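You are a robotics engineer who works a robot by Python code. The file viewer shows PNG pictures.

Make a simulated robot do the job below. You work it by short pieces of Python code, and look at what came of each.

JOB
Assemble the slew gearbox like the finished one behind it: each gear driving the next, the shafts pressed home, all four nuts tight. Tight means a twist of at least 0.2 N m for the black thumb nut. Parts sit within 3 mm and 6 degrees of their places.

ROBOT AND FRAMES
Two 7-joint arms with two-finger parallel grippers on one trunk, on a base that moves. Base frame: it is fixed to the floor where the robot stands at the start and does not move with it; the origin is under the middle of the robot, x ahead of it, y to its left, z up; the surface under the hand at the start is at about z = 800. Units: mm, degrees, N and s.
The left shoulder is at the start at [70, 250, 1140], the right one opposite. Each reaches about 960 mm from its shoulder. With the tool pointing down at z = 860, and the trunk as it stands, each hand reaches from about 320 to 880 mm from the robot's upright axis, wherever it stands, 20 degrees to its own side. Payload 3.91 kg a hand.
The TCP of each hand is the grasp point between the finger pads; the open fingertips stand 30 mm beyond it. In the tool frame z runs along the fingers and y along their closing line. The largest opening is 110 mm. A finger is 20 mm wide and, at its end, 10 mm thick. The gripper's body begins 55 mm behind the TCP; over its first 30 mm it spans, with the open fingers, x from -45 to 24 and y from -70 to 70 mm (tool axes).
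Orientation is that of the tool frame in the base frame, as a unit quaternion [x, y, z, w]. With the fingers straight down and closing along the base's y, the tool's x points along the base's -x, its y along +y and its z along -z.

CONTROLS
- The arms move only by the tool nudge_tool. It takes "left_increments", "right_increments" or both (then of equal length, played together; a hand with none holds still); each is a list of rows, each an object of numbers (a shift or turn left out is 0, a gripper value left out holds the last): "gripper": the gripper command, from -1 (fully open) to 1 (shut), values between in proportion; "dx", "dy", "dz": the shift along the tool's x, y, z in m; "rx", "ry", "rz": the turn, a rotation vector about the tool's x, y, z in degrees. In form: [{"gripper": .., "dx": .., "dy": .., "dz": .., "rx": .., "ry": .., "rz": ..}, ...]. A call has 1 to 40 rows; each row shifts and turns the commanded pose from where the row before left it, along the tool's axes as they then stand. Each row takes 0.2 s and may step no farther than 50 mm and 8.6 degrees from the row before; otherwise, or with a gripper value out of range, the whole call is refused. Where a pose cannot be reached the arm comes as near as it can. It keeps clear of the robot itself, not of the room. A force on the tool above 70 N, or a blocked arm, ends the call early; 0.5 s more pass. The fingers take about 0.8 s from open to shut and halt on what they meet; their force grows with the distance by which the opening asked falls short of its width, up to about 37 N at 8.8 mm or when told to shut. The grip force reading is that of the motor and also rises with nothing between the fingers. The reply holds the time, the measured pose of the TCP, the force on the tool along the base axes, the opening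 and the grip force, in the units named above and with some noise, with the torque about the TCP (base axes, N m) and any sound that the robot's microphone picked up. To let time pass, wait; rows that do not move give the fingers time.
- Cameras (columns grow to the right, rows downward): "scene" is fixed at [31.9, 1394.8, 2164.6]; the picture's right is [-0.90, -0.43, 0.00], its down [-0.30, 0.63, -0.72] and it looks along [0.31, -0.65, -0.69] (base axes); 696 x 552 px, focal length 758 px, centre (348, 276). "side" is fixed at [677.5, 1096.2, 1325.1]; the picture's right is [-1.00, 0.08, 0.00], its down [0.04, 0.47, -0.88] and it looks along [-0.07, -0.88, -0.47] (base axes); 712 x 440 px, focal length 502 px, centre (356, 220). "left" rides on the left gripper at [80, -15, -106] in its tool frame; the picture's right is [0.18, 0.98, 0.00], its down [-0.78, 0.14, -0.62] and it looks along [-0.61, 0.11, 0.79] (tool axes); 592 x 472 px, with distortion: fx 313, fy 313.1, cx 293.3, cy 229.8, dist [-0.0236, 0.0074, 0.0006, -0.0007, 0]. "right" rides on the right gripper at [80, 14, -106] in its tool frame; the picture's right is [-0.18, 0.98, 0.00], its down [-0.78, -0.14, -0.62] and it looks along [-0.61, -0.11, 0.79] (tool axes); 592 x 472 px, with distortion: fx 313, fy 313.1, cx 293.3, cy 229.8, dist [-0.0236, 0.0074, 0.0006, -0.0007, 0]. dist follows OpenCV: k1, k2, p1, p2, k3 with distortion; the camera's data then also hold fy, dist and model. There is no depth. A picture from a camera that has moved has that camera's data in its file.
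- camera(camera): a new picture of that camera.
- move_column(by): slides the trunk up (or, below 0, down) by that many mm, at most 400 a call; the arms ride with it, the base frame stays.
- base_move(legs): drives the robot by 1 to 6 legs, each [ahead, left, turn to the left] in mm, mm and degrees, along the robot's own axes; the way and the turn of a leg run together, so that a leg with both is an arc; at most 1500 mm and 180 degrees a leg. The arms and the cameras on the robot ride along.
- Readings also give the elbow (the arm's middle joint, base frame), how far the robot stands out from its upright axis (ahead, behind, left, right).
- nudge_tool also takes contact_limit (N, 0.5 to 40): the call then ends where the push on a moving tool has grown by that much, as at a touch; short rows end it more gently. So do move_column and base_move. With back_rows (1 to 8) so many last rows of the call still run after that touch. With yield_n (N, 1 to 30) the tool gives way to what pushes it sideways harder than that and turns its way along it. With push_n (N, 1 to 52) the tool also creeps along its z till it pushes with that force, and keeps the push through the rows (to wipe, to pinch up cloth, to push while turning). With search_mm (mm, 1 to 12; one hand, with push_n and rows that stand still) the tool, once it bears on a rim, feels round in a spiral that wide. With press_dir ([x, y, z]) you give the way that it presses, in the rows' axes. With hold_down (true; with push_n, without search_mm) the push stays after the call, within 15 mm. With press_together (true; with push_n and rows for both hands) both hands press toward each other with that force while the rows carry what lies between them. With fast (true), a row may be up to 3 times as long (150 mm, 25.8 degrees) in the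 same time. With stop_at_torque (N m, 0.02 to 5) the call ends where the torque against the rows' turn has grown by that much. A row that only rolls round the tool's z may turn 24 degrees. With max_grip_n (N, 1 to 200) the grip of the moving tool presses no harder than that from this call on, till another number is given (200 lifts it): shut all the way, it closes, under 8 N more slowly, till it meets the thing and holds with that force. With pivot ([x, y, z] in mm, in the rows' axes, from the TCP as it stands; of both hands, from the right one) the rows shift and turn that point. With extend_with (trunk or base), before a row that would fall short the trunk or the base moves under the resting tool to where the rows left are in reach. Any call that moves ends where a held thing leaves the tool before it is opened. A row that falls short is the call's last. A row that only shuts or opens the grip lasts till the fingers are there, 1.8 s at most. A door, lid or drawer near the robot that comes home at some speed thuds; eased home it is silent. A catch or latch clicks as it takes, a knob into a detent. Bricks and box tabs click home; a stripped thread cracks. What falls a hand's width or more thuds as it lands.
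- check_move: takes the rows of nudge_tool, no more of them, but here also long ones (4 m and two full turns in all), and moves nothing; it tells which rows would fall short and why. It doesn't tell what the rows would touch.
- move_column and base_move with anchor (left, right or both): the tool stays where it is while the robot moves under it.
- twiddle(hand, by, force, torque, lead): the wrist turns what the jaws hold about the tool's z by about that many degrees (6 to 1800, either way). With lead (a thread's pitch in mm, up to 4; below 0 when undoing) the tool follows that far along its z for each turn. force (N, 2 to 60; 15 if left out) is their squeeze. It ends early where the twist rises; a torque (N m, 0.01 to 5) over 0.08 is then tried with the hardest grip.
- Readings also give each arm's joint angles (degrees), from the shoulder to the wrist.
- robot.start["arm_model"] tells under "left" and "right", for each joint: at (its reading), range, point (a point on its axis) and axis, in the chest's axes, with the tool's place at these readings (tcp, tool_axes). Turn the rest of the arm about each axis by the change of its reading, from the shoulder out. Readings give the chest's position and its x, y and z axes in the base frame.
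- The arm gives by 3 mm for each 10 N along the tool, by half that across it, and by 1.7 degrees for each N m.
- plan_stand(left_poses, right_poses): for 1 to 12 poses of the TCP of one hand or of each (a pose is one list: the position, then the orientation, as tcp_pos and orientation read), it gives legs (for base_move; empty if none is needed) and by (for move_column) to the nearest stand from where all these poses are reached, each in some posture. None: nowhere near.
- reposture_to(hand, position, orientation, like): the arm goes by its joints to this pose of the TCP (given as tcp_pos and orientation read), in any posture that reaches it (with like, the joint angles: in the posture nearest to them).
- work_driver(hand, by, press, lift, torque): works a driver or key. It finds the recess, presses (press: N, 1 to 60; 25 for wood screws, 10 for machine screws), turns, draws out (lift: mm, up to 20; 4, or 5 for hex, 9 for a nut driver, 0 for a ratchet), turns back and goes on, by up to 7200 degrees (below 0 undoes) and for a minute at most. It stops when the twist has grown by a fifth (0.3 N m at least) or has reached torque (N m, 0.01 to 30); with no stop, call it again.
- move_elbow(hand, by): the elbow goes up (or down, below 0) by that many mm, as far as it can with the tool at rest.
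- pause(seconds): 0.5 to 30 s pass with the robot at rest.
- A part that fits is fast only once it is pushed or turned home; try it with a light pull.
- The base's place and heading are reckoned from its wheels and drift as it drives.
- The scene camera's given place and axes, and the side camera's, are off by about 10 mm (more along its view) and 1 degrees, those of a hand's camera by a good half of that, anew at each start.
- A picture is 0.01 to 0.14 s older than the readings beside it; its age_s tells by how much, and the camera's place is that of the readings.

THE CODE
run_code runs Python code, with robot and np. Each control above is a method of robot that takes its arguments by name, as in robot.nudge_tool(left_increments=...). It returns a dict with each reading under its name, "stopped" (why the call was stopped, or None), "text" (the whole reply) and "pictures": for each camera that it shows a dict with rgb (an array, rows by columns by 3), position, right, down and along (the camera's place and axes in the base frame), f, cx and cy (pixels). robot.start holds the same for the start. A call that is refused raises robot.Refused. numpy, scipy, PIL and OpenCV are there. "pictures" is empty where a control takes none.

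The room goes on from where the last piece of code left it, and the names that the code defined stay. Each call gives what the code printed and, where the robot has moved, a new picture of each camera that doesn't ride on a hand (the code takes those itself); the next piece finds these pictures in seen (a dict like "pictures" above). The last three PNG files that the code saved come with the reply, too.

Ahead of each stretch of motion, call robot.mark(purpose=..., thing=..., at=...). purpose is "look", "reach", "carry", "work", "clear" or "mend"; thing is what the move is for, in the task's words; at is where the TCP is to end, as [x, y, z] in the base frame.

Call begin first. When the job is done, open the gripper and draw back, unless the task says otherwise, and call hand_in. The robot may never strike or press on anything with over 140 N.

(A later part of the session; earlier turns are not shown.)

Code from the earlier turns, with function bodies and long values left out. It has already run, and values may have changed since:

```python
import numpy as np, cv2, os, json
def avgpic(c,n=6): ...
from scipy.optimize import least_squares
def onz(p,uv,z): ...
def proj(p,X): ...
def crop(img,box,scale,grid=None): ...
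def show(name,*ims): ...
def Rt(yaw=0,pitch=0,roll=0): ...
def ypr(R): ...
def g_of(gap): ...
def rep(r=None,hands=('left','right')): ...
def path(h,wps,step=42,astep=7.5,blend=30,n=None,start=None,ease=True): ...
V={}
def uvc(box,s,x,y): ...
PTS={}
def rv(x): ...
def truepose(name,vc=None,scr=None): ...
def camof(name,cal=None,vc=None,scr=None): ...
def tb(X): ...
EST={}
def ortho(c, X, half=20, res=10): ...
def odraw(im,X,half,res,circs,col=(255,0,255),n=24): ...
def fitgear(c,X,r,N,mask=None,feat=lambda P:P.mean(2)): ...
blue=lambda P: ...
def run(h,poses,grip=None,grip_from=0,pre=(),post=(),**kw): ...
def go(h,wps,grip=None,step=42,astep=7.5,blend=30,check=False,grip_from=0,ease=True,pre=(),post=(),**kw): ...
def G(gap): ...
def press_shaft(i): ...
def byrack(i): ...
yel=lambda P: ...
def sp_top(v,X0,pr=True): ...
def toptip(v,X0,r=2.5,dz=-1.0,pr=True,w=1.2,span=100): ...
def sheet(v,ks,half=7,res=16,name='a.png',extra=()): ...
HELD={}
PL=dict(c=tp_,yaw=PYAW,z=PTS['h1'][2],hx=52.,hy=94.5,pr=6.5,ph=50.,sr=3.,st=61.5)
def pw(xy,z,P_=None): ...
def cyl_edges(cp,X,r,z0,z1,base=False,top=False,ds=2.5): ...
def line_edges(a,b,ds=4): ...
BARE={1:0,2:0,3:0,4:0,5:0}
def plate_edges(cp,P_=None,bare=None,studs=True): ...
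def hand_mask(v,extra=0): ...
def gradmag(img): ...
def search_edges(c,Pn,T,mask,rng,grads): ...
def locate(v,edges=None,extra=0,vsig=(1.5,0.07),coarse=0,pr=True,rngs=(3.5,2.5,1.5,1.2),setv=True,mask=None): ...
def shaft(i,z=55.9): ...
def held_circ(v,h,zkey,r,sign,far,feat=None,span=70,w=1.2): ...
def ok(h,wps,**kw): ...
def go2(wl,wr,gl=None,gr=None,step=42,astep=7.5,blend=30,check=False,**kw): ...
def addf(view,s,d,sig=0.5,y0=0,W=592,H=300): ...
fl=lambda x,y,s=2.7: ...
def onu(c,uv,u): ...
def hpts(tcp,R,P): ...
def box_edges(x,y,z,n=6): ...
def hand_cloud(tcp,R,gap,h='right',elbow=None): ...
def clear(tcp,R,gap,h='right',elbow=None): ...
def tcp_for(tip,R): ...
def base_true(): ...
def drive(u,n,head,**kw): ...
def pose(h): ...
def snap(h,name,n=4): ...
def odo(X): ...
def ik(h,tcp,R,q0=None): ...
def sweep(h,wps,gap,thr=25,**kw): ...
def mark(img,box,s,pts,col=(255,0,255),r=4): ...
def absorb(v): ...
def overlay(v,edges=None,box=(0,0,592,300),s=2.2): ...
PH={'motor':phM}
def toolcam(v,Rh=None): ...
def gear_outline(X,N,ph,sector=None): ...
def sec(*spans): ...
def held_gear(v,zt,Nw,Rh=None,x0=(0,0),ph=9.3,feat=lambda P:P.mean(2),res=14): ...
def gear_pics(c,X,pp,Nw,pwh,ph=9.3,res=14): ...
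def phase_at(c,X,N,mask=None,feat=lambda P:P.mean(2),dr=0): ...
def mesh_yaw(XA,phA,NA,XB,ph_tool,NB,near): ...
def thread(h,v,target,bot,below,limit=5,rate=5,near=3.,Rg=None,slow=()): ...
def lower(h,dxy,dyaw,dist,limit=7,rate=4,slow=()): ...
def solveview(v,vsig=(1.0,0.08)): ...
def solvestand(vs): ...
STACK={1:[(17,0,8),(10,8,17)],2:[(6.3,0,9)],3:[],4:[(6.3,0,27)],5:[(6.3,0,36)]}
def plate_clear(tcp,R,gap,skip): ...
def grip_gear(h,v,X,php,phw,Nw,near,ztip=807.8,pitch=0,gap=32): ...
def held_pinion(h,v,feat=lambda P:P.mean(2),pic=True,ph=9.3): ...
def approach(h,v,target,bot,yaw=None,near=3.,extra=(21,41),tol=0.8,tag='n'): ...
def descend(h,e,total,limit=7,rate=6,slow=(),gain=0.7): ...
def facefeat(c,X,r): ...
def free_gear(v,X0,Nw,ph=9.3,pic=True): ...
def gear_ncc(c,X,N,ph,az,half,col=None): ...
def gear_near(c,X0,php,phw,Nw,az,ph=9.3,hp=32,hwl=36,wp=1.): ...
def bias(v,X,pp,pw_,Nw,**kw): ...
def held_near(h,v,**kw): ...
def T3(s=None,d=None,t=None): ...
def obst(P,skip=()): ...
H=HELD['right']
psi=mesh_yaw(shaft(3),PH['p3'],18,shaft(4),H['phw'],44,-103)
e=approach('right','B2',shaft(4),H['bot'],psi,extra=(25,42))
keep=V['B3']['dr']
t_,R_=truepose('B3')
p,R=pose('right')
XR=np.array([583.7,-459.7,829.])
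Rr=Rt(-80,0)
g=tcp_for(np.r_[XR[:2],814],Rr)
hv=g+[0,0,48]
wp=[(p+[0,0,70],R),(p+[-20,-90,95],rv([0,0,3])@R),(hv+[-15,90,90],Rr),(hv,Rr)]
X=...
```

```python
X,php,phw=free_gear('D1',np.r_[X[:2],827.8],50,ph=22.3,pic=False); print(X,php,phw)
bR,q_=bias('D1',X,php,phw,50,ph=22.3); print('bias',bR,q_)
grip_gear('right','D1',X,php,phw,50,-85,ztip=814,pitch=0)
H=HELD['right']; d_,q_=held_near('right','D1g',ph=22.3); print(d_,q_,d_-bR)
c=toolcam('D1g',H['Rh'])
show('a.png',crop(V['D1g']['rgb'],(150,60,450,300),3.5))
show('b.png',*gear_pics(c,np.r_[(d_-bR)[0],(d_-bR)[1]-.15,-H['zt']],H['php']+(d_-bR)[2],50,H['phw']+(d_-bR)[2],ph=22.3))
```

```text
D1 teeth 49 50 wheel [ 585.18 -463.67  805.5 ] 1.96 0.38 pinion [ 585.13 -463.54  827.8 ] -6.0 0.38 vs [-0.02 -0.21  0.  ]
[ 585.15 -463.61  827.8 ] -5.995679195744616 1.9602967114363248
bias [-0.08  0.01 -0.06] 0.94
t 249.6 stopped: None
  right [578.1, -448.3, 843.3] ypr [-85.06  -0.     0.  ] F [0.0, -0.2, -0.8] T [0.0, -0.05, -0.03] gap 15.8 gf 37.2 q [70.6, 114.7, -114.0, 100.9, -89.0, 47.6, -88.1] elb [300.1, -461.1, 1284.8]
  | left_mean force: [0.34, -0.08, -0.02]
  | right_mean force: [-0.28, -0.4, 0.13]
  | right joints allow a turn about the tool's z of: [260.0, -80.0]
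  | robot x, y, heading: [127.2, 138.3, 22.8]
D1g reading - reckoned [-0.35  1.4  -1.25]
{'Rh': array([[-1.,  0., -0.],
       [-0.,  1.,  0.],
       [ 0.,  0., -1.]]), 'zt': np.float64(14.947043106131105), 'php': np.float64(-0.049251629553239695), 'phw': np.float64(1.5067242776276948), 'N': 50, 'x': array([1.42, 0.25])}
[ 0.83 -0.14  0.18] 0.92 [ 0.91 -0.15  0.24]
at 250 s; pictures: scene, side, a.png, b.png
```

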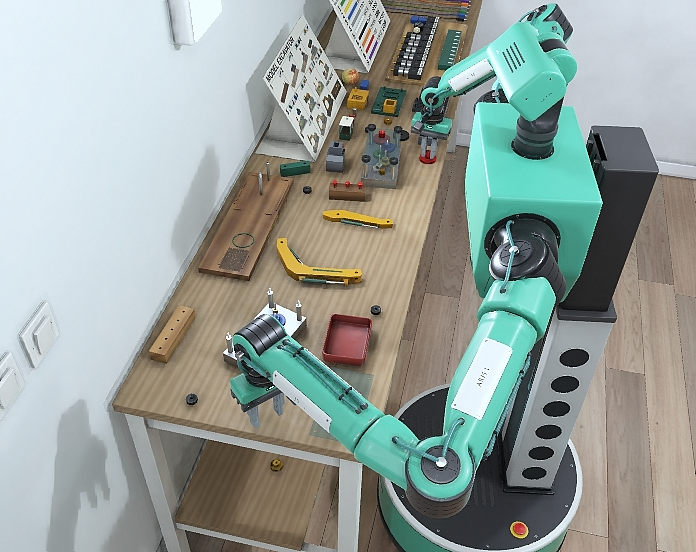

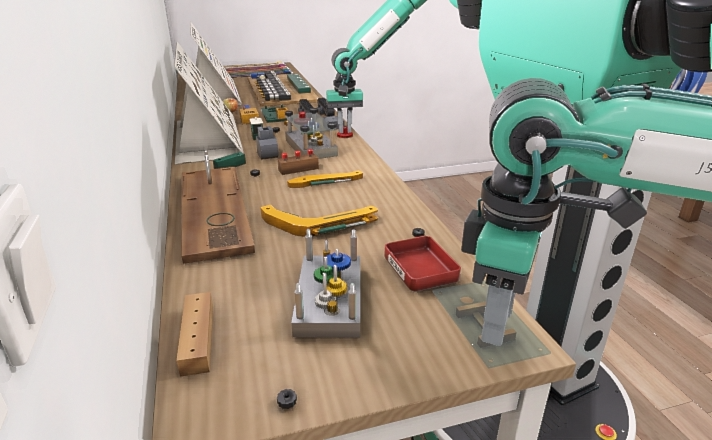

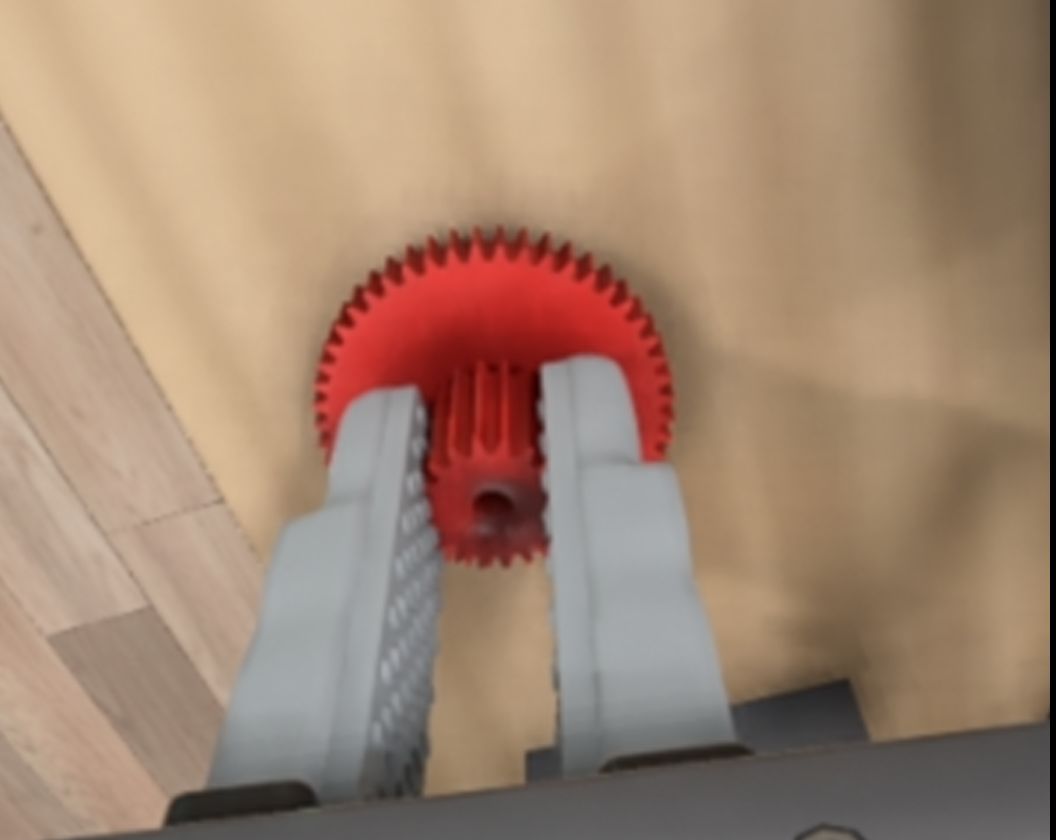

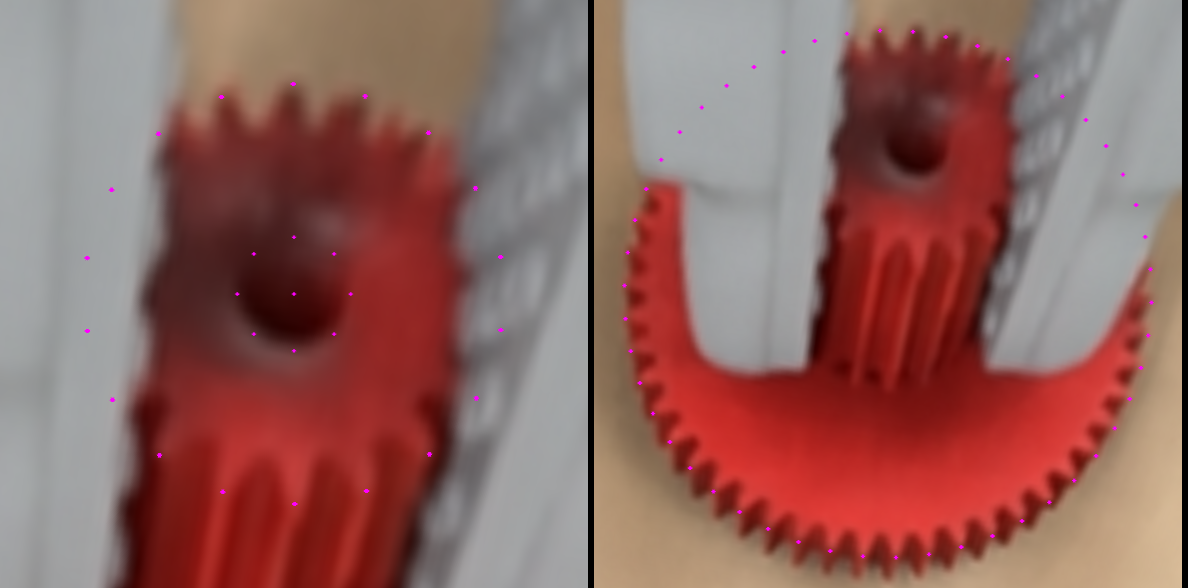

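```python
H['bot']=H['Rh'].T@np.r_[0.91,-0.3,-H['zt']-30]; H['phw']=1.75; H['php']=0.19; PH['p4']=-3.5
for near in (-105,-97,-90,-82,-74):
    psi=mesh_yaw(shaft(4),PH['p4'],18,shaft(5),H['phw'],50,near); Rg=rv([0,0,psi])@H['Rh']
    t=shaft(5,36)-Rg@H['bot']; print(round(psi,1),plate_clear(t,Rg,18,5),plate_clear(t,Rg,25,5))
psi=mesh_yaw(shaft(4),PH['p4'],18,shaft(5),H['phw'],50,-88); Rg=rv([0,0,psi])@H['Rh']
p,R=pose('right'); hov=shaft(5)+[0,0,14]-Rg@H['bot']
wp=[(p+[0,0,90],R),(p+[-25,60,150],R),(hov+[-8,-80,45],Rg),(hov,Rg)]
if ok('right',wp,blend=50):
    robot.mark(purpose='carry',thing='red gear',at=odo(shaft(5,36)-Rg@H['bot']))
    r=go('right',wp,blend=50); rep(r,['right'])
    pv=snap('right','D2',6); locate('D2',extra=(28,46),vsig=(3,0.15),coarse=5)
    print(held_near('right','D2',ph=22.3)[0]-bR)
    show('a.png',overlay('D2'))
    c=camof('D2'); print(fitgear(c,shaft(4,44),9,18,mask=sec((90,150))),shaft(4,44))
    show('b.png',gear_pics(c,shaft(4,44),PH['p4'],44,0)[0],gear_pics(toolcam('D2',H['Rh']),np.r_[0.91,-0.3,-H['zt']],H['php'],50,H['phw'],ph=22.3)[1])
```

```text
-107.4 {'part4': 7.8} {'part4': 7.3}
-100.2 {'part4': 8.8} {'part4': 8.6}
-93.0 {} {}
-78.6 {} {}
-71.4 {} {}
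t 255.7 stopped: None
  right [645.2, 365.8, 940.9] ypr [-85.06  -0.     0.  ] F [0.0, -0.5, -1.1] T [0.0, -0.01, 0.01] gap 15.8 gf 37.3 q [73.6, 16.8, -85.5, 92.1, -105.9, 90.1, 2.5] elb [674.9, -8.4, 1139.3]
  | right joints allow a turn about the tool's z of: [180.0, -170.0]
  | robot x, y, heading: [127.2, 138.3, 22.8]
D2 reading - reckoned [-0.52 -0.88 -1.63]
D2 corr [ 1.76  0.52 -0.58  0.07  0.04 -0.21] n 118 med 0.11 tcp [666.6  350.62 940.04] [-86.13  -0.11   0.05]
[ 0.91 -0.33 -0.24]
(array([648.08, 378.99, 871.4 ]), np.float64(-3.501122725941311), np.float64(0.3819927439600761)) [648.17 379.52 871.4 ]
at 256 s; pictures: scene, side, a.png, b.png
```

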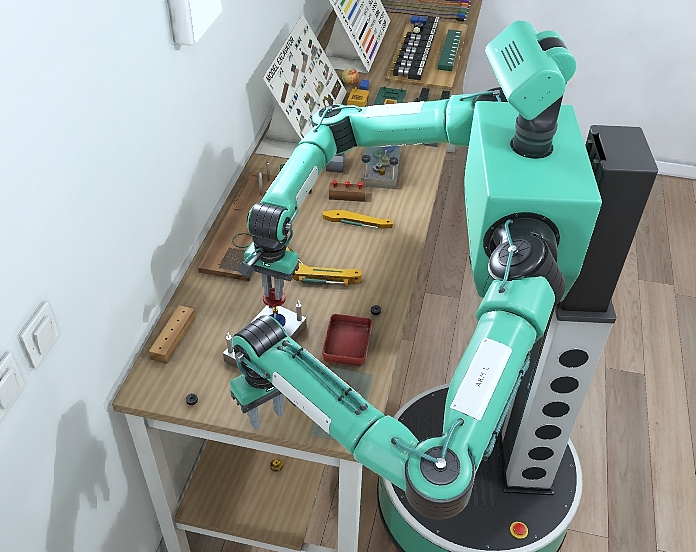

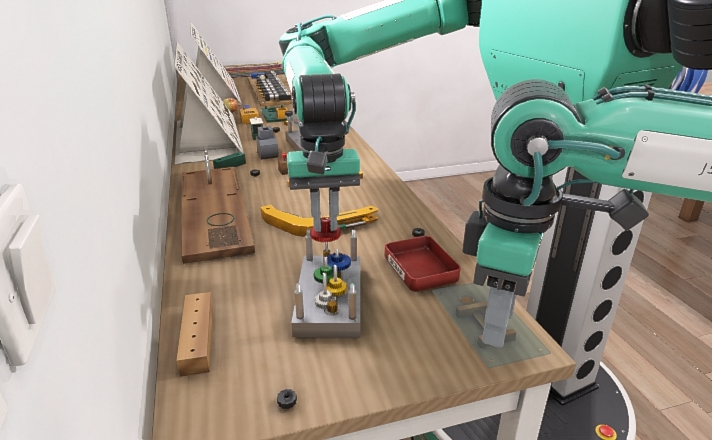

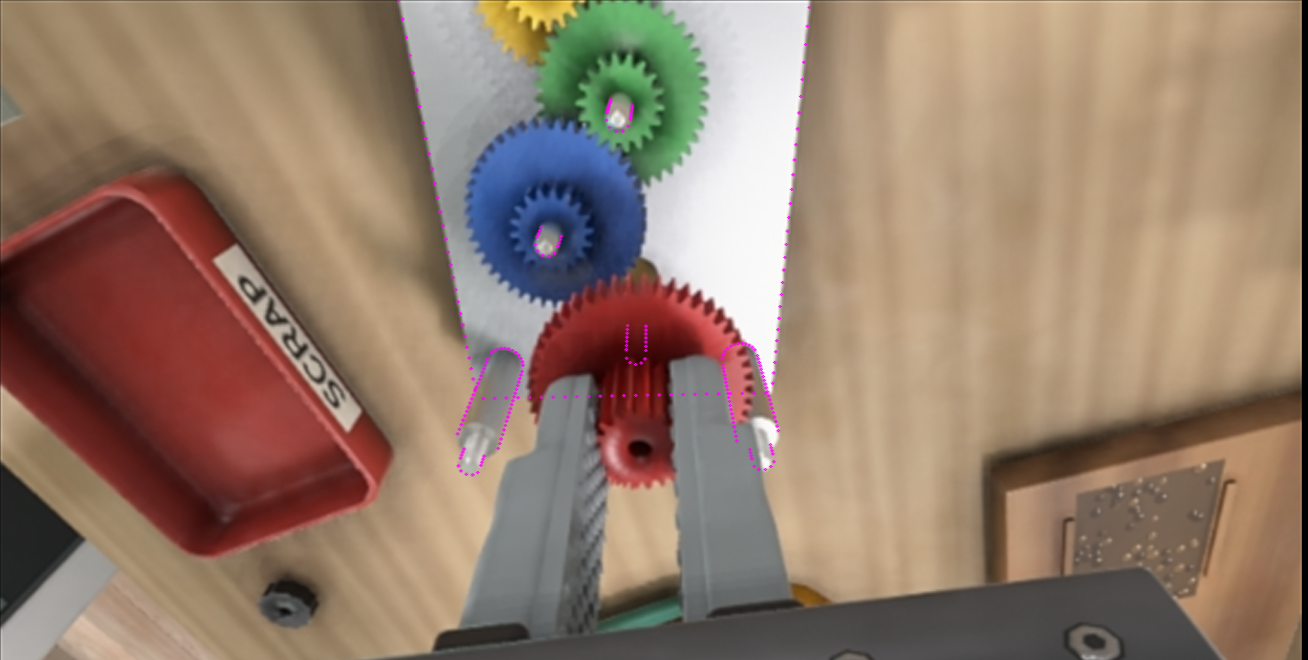

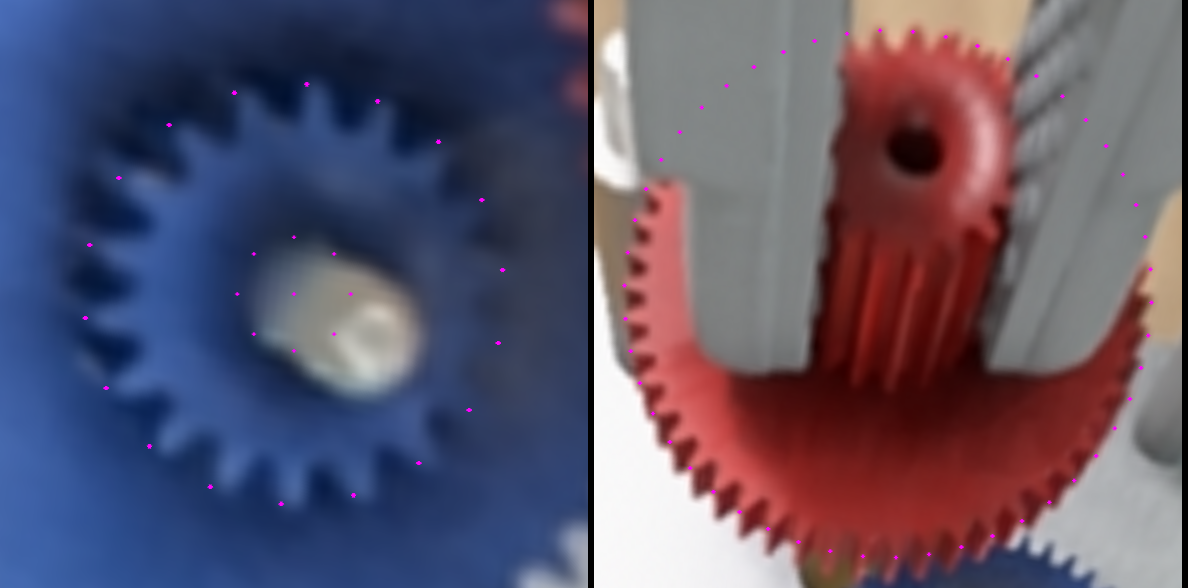

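```python
H['phw']=1.6; H['bot']=H['Rh'].T@np.r_[0.91,-0.35,-H['zt']-30]
psi=mesh_yaw(shaft(4),PH['p4'],18,shaft(5),H['phw'],50,-86); print(psi)
e=approach('right','D2',shaft(5)+[0,-0.3,0],H['bot'],psi,extra=(28,46)); print(ypr(truepose('D2n')[1]))
if np.linalg.norm(e[:2])<0.9 and e[2]>0.8:
    r=descend('right',e,55.9-36+1,slow=((10.5,14),))
    print('bottom above plate',(pose('right')[0]+pose('right')[1]@H['bot'])[2]-PL['z'], r['right_tcp_pos'][2]-H['zt']-30-PL['z'])
    pv=snap('right','D3',4); keep=V['D3']['dr']; locate('D3',extra=(28,46),vsig=(2,0.1)); t_,R_=truepose('D3'); print('bottom',t_+R_@H['bot']-shaft(5,36)); show('a.png',overlay('D3'))
```

```text
-85.62198631330581
offset [ 1.17 -0.05 11.79] dyaw 0.5
D2n reading - reckoned [ 0.21 -0.55 -0.7 ]
D2n corr [-0.32  0.54 -0.23  0.04  0.07 -0.14] n 116 med 0.11 tcp [665.32 350.67 930.32] [-85.6    0.04   0.01]
now [-0.13 -0.13  2.08]
[-85.6    0.04   0.01]
t 259.0 stopped: None
  right [645.0, 365.2, 907.9] ypr [-84.65   0.17   0.15] F [2.2, 0.3, 3.3] T [0.06, -0.08, 0.01] gap 15.8 gf 36.6 q [71.4, 16.4, -87.2, 90.7, -108.2, 87.7, 1.6] elb [666.5, -4.4, 1122.7]
  | right joints allow a turn about the tool's z of: [190.0, -170.0]
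  | robot x, y, heading: [127.2, 138.3, 22.8]
bottom above plate 35.0 35.55329634998782
D3 reading - reckoned [-1.44 -0.39  1.18]
D3 corr [ 0.84  1.01  0.32  0.04  0.01 -0.16] n 112 med 0.11 tcp [664.82 351.37 908.85] [-85.67   0.09   0.15]
bottom [-0.52  0.24  0.5 ]
at 259 s; pictures: scene, side, a.png
```

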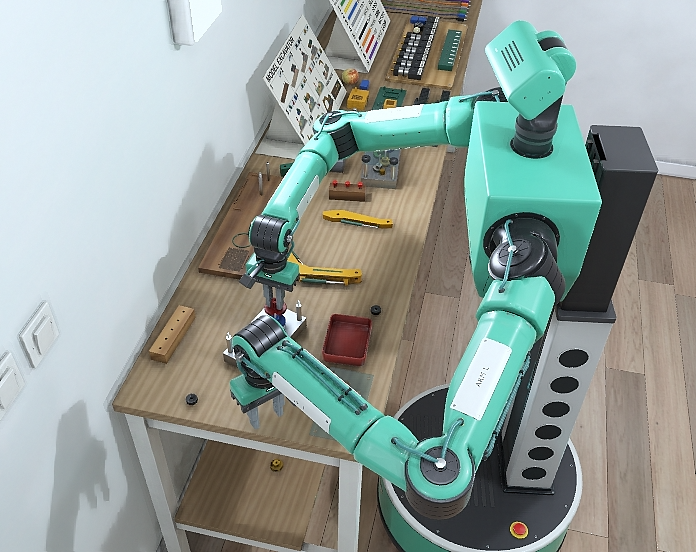

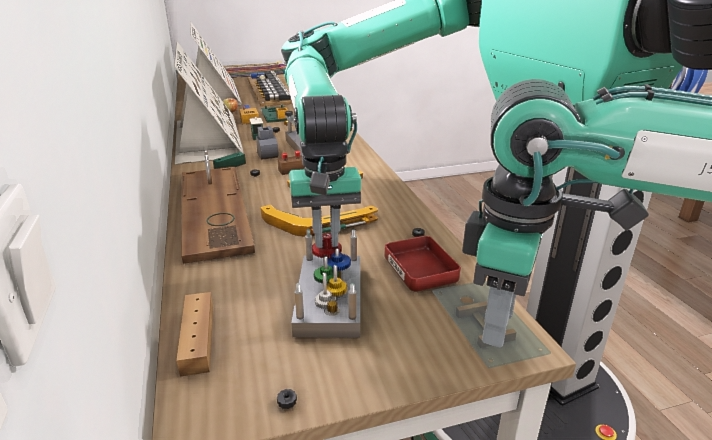

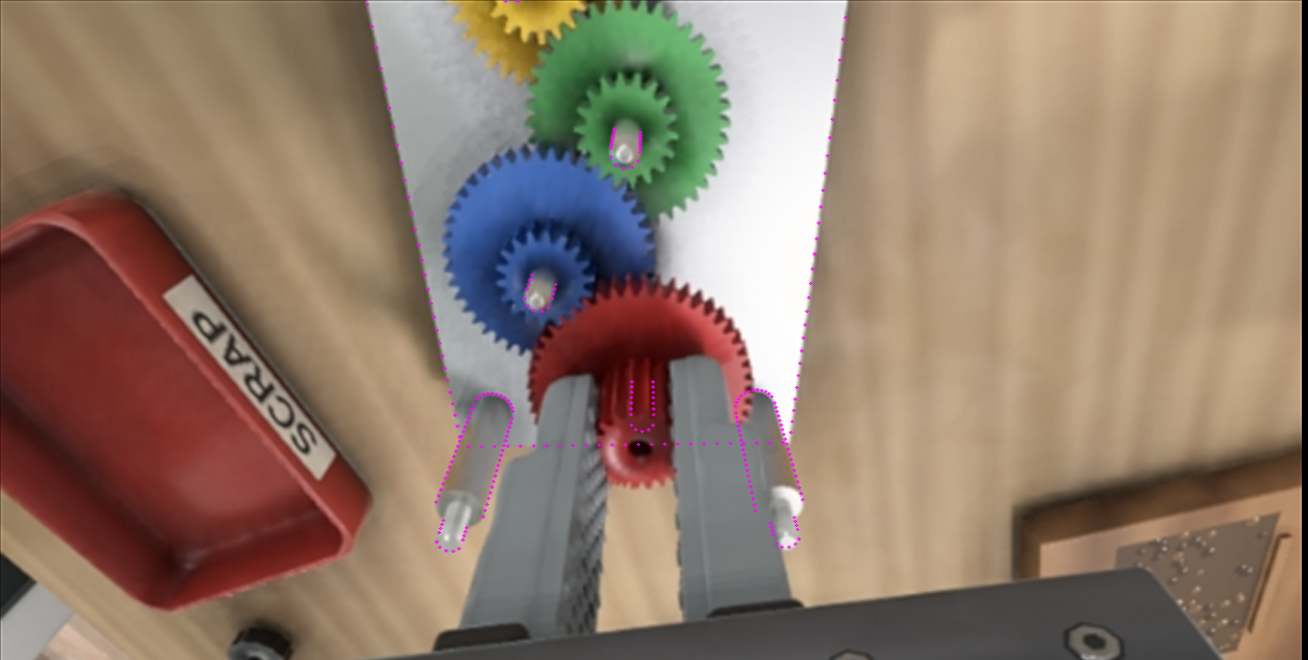

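```python
EST['right']=keep; BARE[5]=None; STACK[5]=[(6.3,0,36),(26,36,44),(10,44,66)]
CV0=np.r_[(np.array(PTS['cvFL'])+PTS['cvBR'])[:2]/2,817]
def best_views(X,n=3,dmax=700):
    L=[]
    for k in V:
        c=camof(k); X=np.array(X); uv=proj(c,X)[0]; d=np.linalg.norm(c['position']-X)
        if 10<uv[0]<c['rgb'].shape[1]-10 and 10<uv[1]<(260 if 'hand' in V[k] else 1000) and (X-c['position'])@c['along']>0 and d<dmax: L.append((d,k,uv))
    L.sort(key=lambda x:x[0]); return L[:n]
L=best_views(CV0,12); print([(round(d),k) for d,k,_ in L])
show('a.png',*[ortho(camof(k),CV0,120,2.3) for d,k,_ in L[:3]])
b=avgpic('side',6); show('b.png',crop(b['rgb'],(420,270,570,380),7),crop(V['sd']['rgb'],(420,270,570,380),5))
L=best_views(PTS['nut3'],3); print([(round(d),k) for d,k,_ in L]); L2=best_views(PTS['mnFR'],2)
show('c.png',*[crop(V[k]['rgb'],(int(uv[0])-int(313*22/d),int(uv[1])-int(313*22/d),int(uv[0])+int(313*22/d),int(uv[1])+int(313*22/d)),150/int(313*22/d)) for d,k,uv in L+L2])
```

```text
[(207, 'Y1g'), (223, 'Y1')]
[(164, 'S1b'), (184, 'S1a'), (406, 'W5')]
at 259 s; pictures: a.png, b.png, c.png
```

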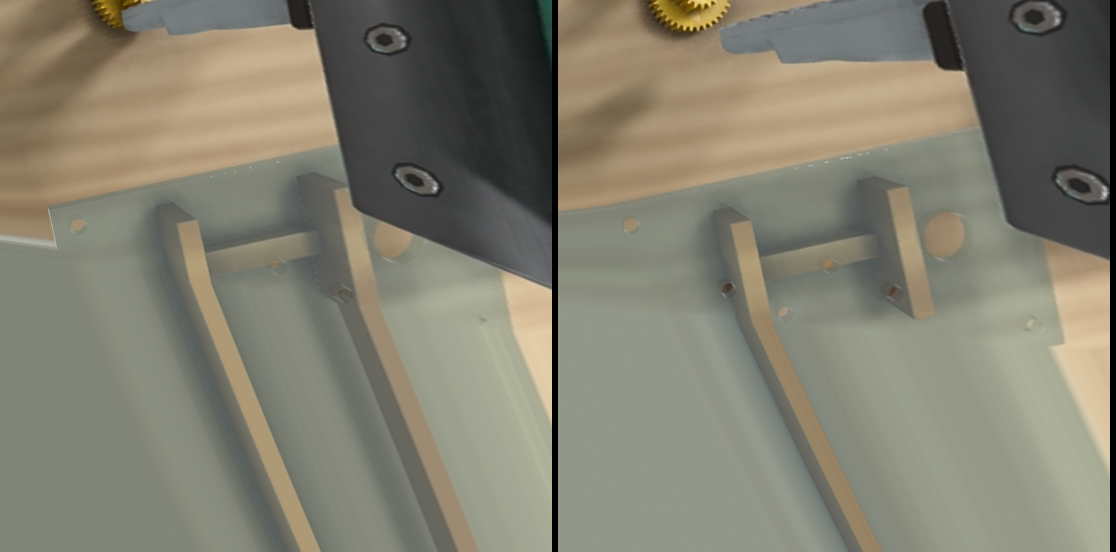

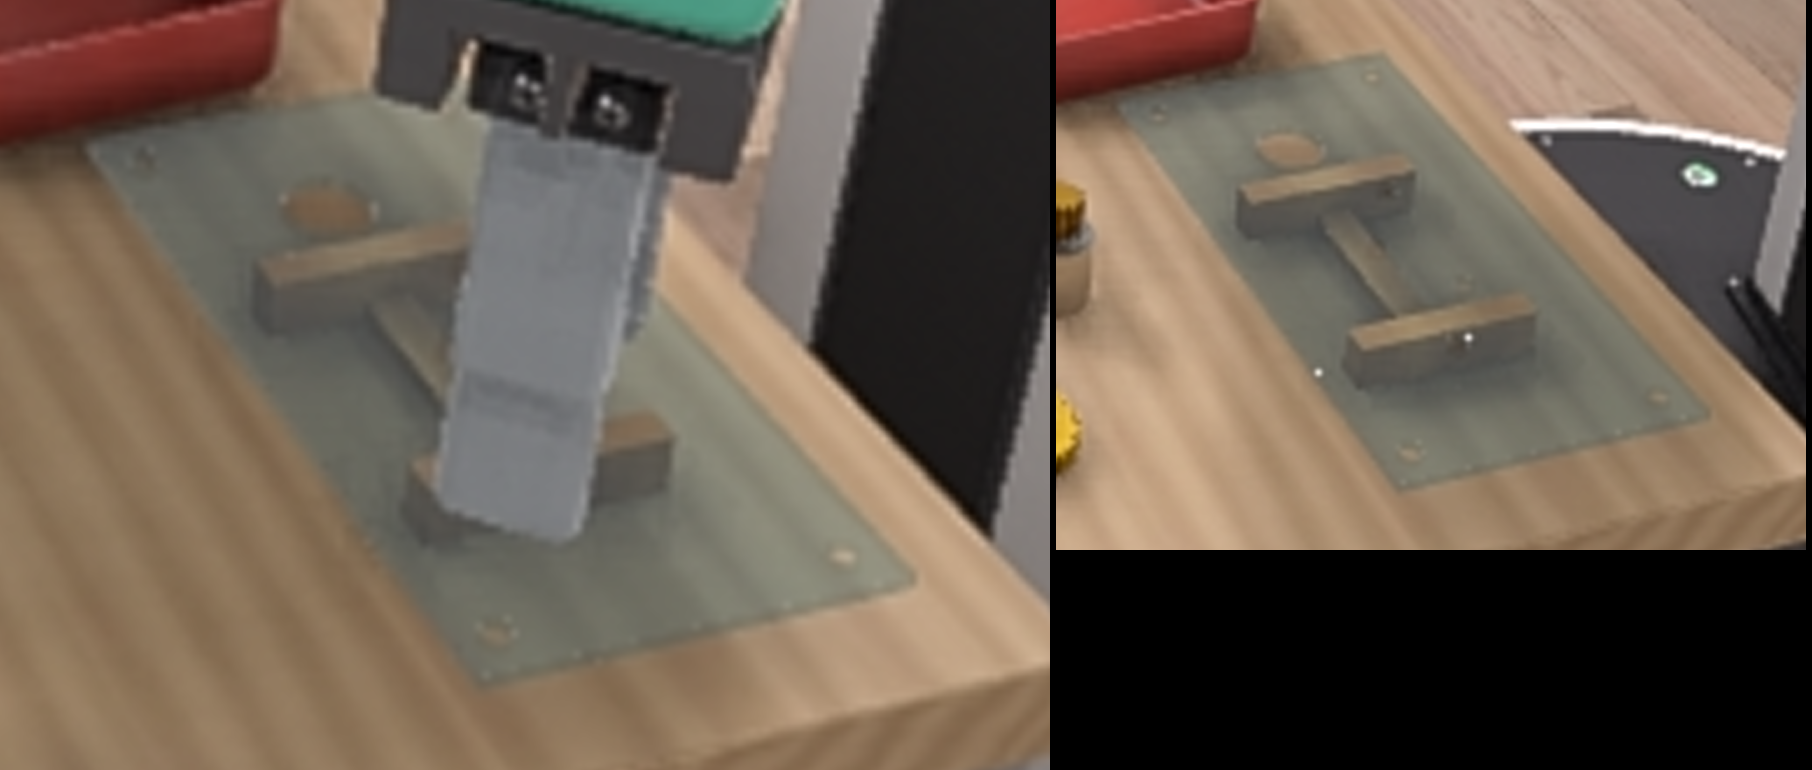

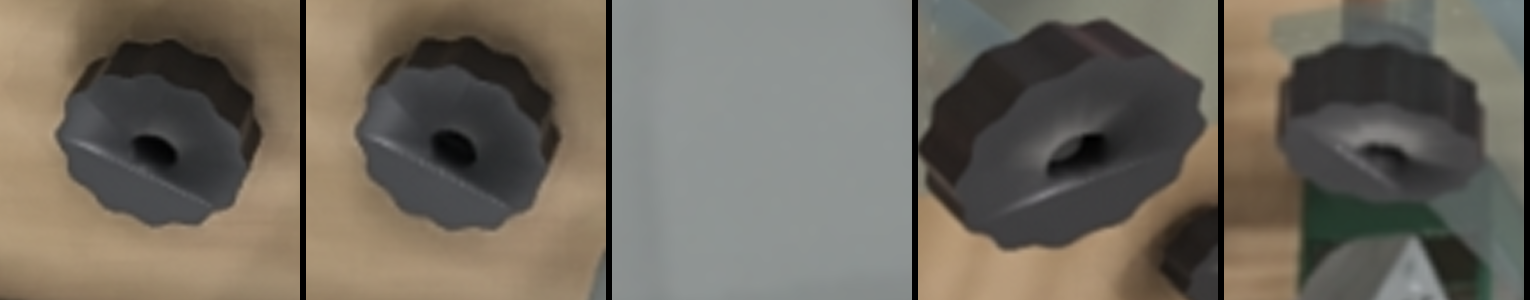

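```python
p,R=pose('right'); print(tb(PTS['nut3']),tb(PTS['nut4']),tb(PTS['nut2']),tb(PTS['nut1']))
Rn=Rt(-60); hn=np.r_[PTS['nut3'][:2],830+45]
Rc=Rt(-78.1); hc=np.r_[CV0[:2],836+55]
robot.mark(purpose='clear',thing='red gear',at=odo(p+[0,0,45]))
r=run('right',[(p+[0,0,12],R),(p+[0,0,45],R)],pre=[G(28)])
wr=[(p+[25,-70,75],R),(hn+[-10,60,70],Rn),(hn,Rn)]; wl=[(hc+[5,35,55],Rc),(hc,Rc)]
if not r['stopped'] and go2(wl,wr,-1,g_of(40),blend=50,check=True):
    sweep('right',wr,40,blend=50)
    robot.mark(purpose='reach',thing='clear cover',at=odo(np.r_[CV0[:2],836]))
    r=go2(wl,wr,-1,g_of(40),blend=50); rep(r)
    pv=snap('left','C1',8); snap('right','U1',6)
    show('a.png',crop(pv['rgb'],(0,0,592,300),2.6)); show('b.png',ortho(camof('C1'),CV0,120,4),crop(V['U1']['rgb'],(150,0,450,300),2))
```

```text
[826.44 367.33] [1178.32  258.36] [405.28  77.63] [ 45.85 414.09]
clear {'p1': (123.1, 'box'), 'wall': (158.6, 'body'), 'pin1': (71.3, 'body'), 'pin2': (76.0, 'fing'), 'block': (72.7, 'fing'), 'p1board': (123.1, 'box')} q [ 66.  72. -86.  90. -98.  71. -79.] err 0.0
t 264.4 stopped: None
  left [398.2, 504.6, 891.0] ypr [-77.25  -0.     0.  ] F [-0.1, -0.3, -0.4] T [0.02, 0.01, 0.0] gap 109.6 gf 0.1 q [47.7, 57.3, -72.9, 131.1, 60.8, -89.6, -29.5] elb [130.7, 767.7, 1093.4]
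  right [829.3, -137.1, 875.4] ypr [-58.67  -0.16   0.04] F [-0.3, 0.2, 0.2] T [-0.05, -0.02, -0.02] gap 39.6 gf 0.1 q [64.2, 72.2, -83.7, 90.9, -98.4, 71.6, -79.0] elb [552.6, -359.9, 1185.0]
  | left joints allow a turn about the tool's z of: [150.0, -220.0]
  | right joints allow a turn about the tool's z of: [250.0, -90.0]
  | robot x, y, heading: [127.2, 138.3, 22.8]
C1 reading - reckoned [-3.29 -2.37 -0.23]
U1 reading - reckoned [-0.71 -1.28  0.4 ]
at 264 s; pictures: scene, side, a.png, b.png
```

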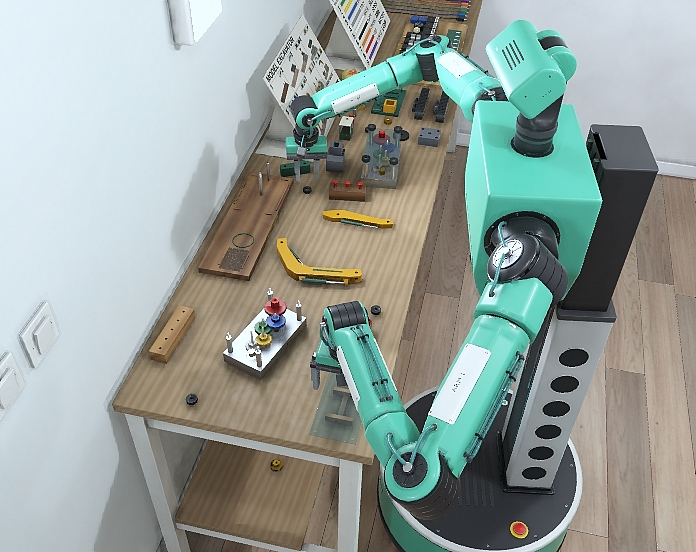

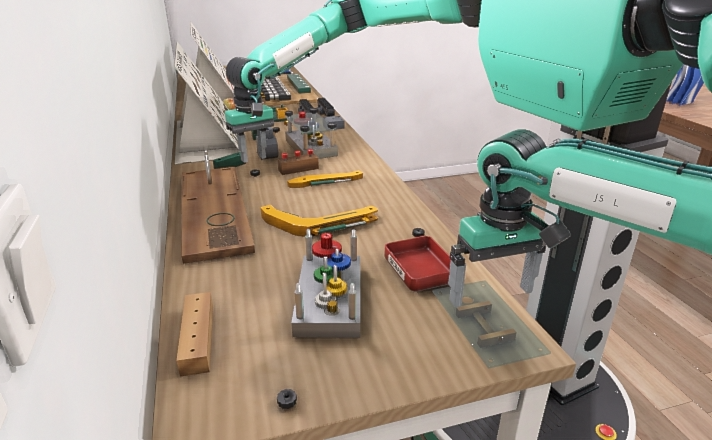

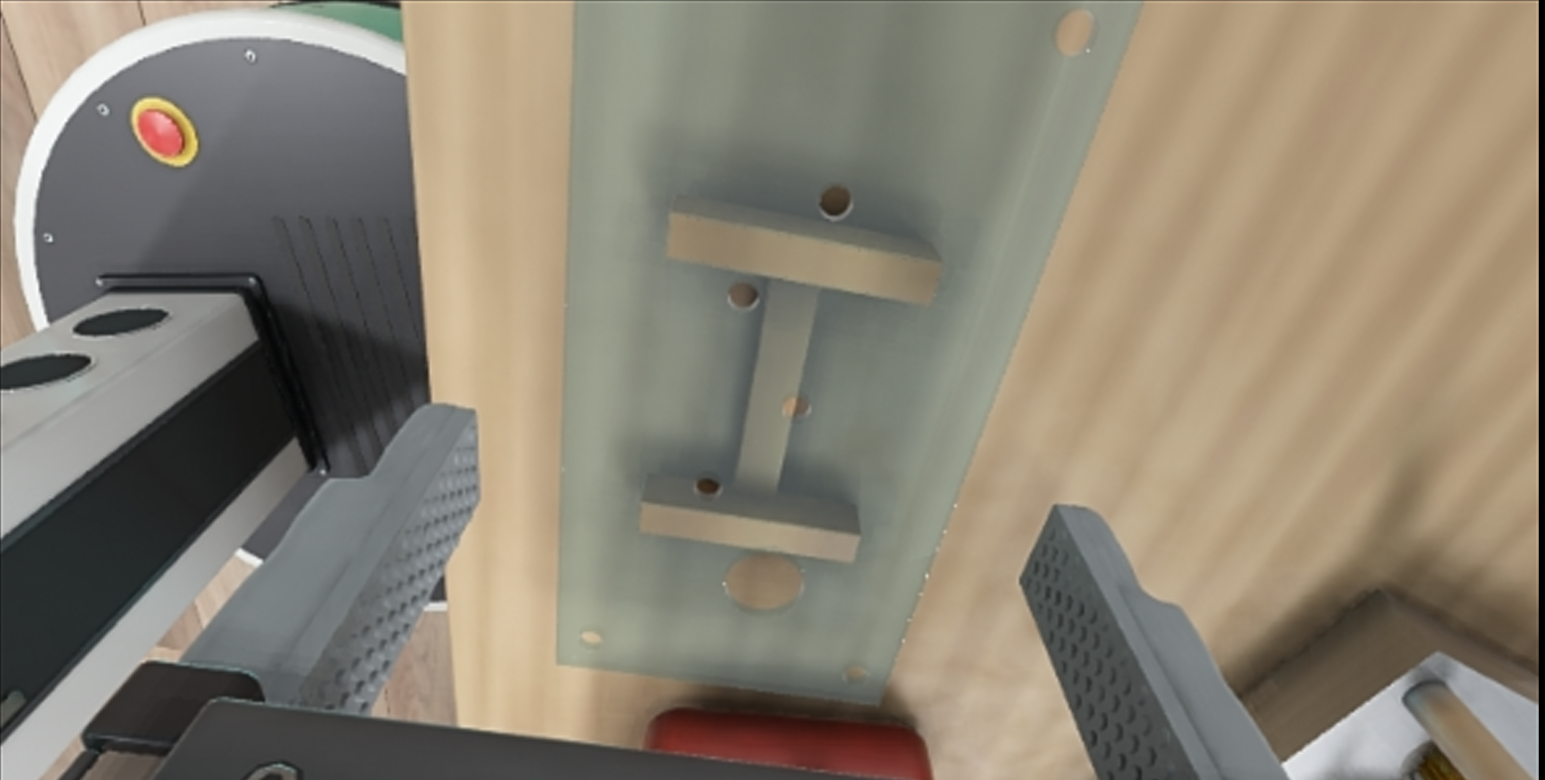

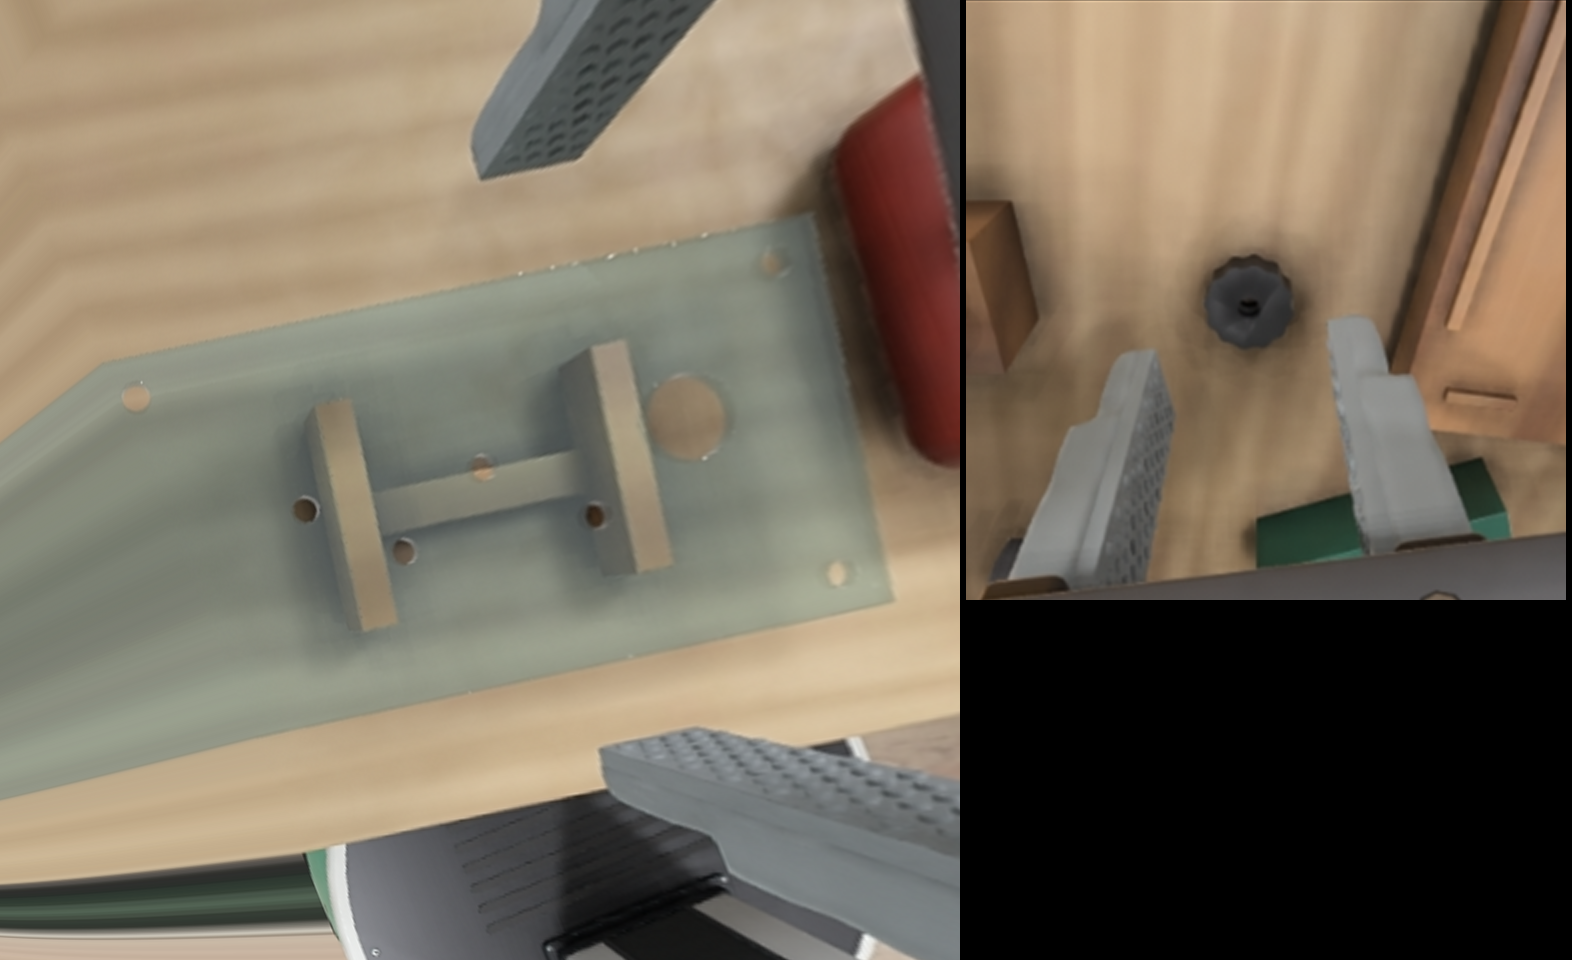

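```python
CH=np.r_[PL['shafts'],PL['posts']]; CR=np.array([3.,3,3,3,11,3.6,3.6,3.6,3.6])
def cvw(x,xy,dz=0):
    xy=np.atleast_2d(xy); return np.c_[xy@rv([0,0,x[3]])[:2,:2].T+x[:2],np.full(len(xy),x[2]+dz)]
c=camof('C1'); bx=(0,0,592,300)
obs={0:(835,201),1:(743,295),2:(796,407),3:(708,486),4:(764,582),6:(591,637),7:(1075,32),8:(856,674)}
uv=np.array([uvc(bx,2.6,*obs[k]) for k in obs]); ks=list(obs)
s=least_squares(lambda x:(proj(c,cvw(x,CH[ks]))-uv).ravel(),[*CV0,11.9]); print(s.x,s.fun.round(1)); xc=s.x
Rl_=rv([0,0,-xc[3]])
for q in ((557,663),(881,703),(574,3),(1139,3),(566,300),(1020,330)):
    print((Rl_@(onz(c,uvc(bx,2.6,*q),xc[2])-xc[:3]))[:2])
ims=[odraw(ortho(c,X,7,22),X,7,22,[(X,r_)],n=12) for X,r_ in zip(cvw(xc,CH[[0,1,2,3,7]]),CR[[0,1,2,3,7]])]
show('a.png',*ims)
X=cvw(xc,CH[4])[0]; show('b.png',odraw(ortho(c,X,15,16),X,15,16,[(X,11)],n=12),*[odraw(ortho(c,X,15,16),X,15,16,[(X,3.6)],n=12) for X in cvw(xc,CH[[6,8]])])
```

```text
[420.41 493.87 815.42  11.91] [ 0.   0.1 -0.1 -0.  -0.1 -0.  -0.1  0.1 -0.   0.2  0.1  0.1  0.2 -0.  -0.  -0.5]
[-49.69 -94.24]
[ 51.   -93.42]
[-50.32  69.99]
[49.5  88.18]
[-50.08  16.04]
[50.21 27.41]
at 264 s; pictures: a.png, b.png
```

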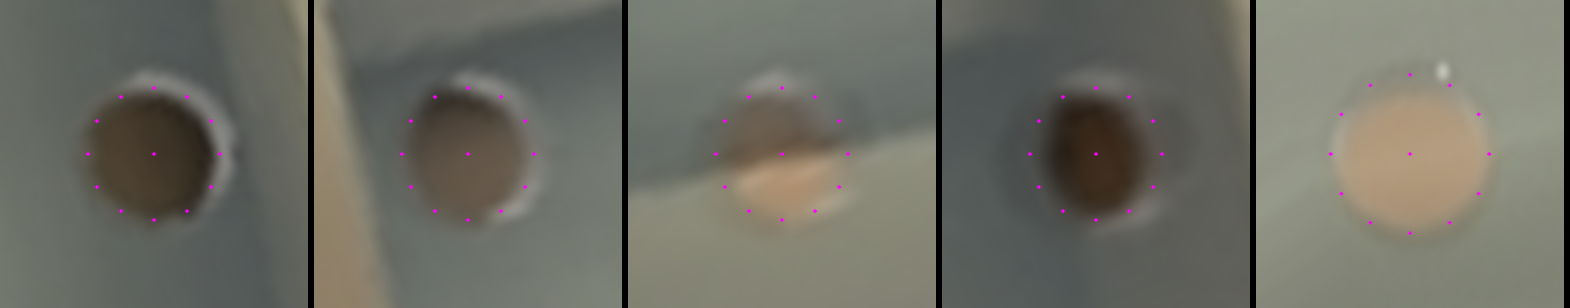

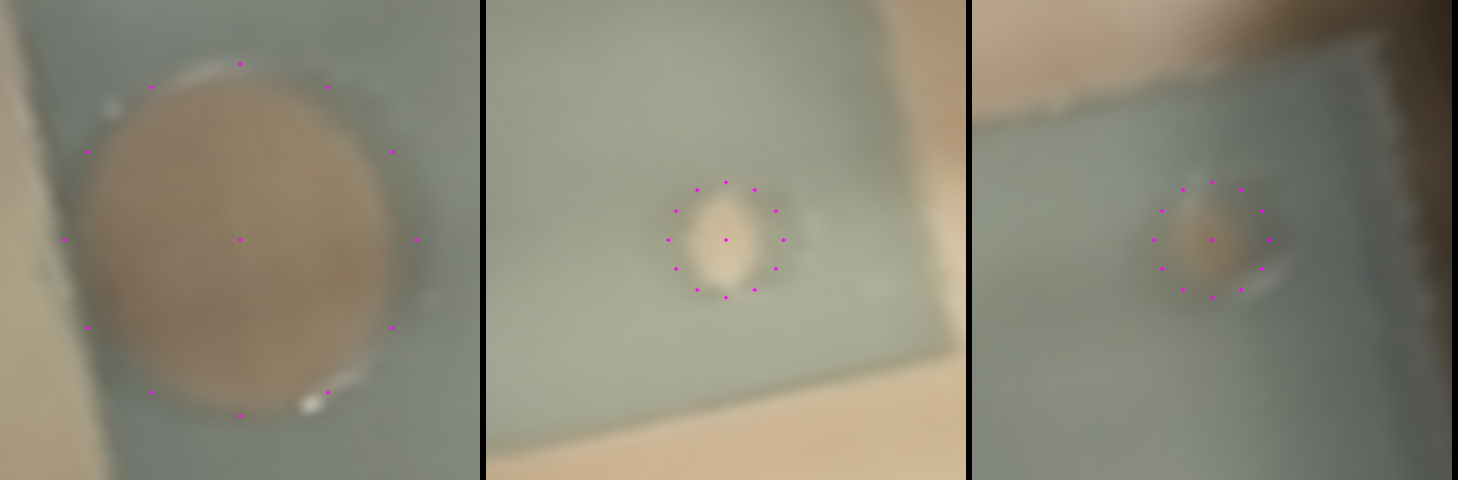

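```python
def nut_outline(X,ph,r0=13.,r1=11.9,n=96):
    a=np.linspace(0,360,n,endpoint=False); t=np.abs((a-ph+15)%30-15)/15; rr=r0+(r1-r0)*np.sin(t*np.pi/2)
    return np.c_[X[0]+rr*np.cos(np.radians(a)),X[1]+rr*np.sin(np.radians(a)),np.full(n,X[2])]
ims=[]
for v in ('U1','S1b','S1a'):
    c=camof(v); X=np.array(PTS['nut3']); im=ortho(c,X,20,13); ims.append(np.clip((im/255.)**0.6*300,0,255).astype(np.uint8))
show('a.png',*ims)
c=camof('U1'); print(c['position']-PTS['nut3'])
show('b.png',np.clip((crop(c['rgb'],(262,120,322,180),14)/255.)**0.6*300,0,255).astype(np.uint8))
```

```text
[-25.91  71.37 167.78]
at 264 s; pictures: a.png, b.png
```

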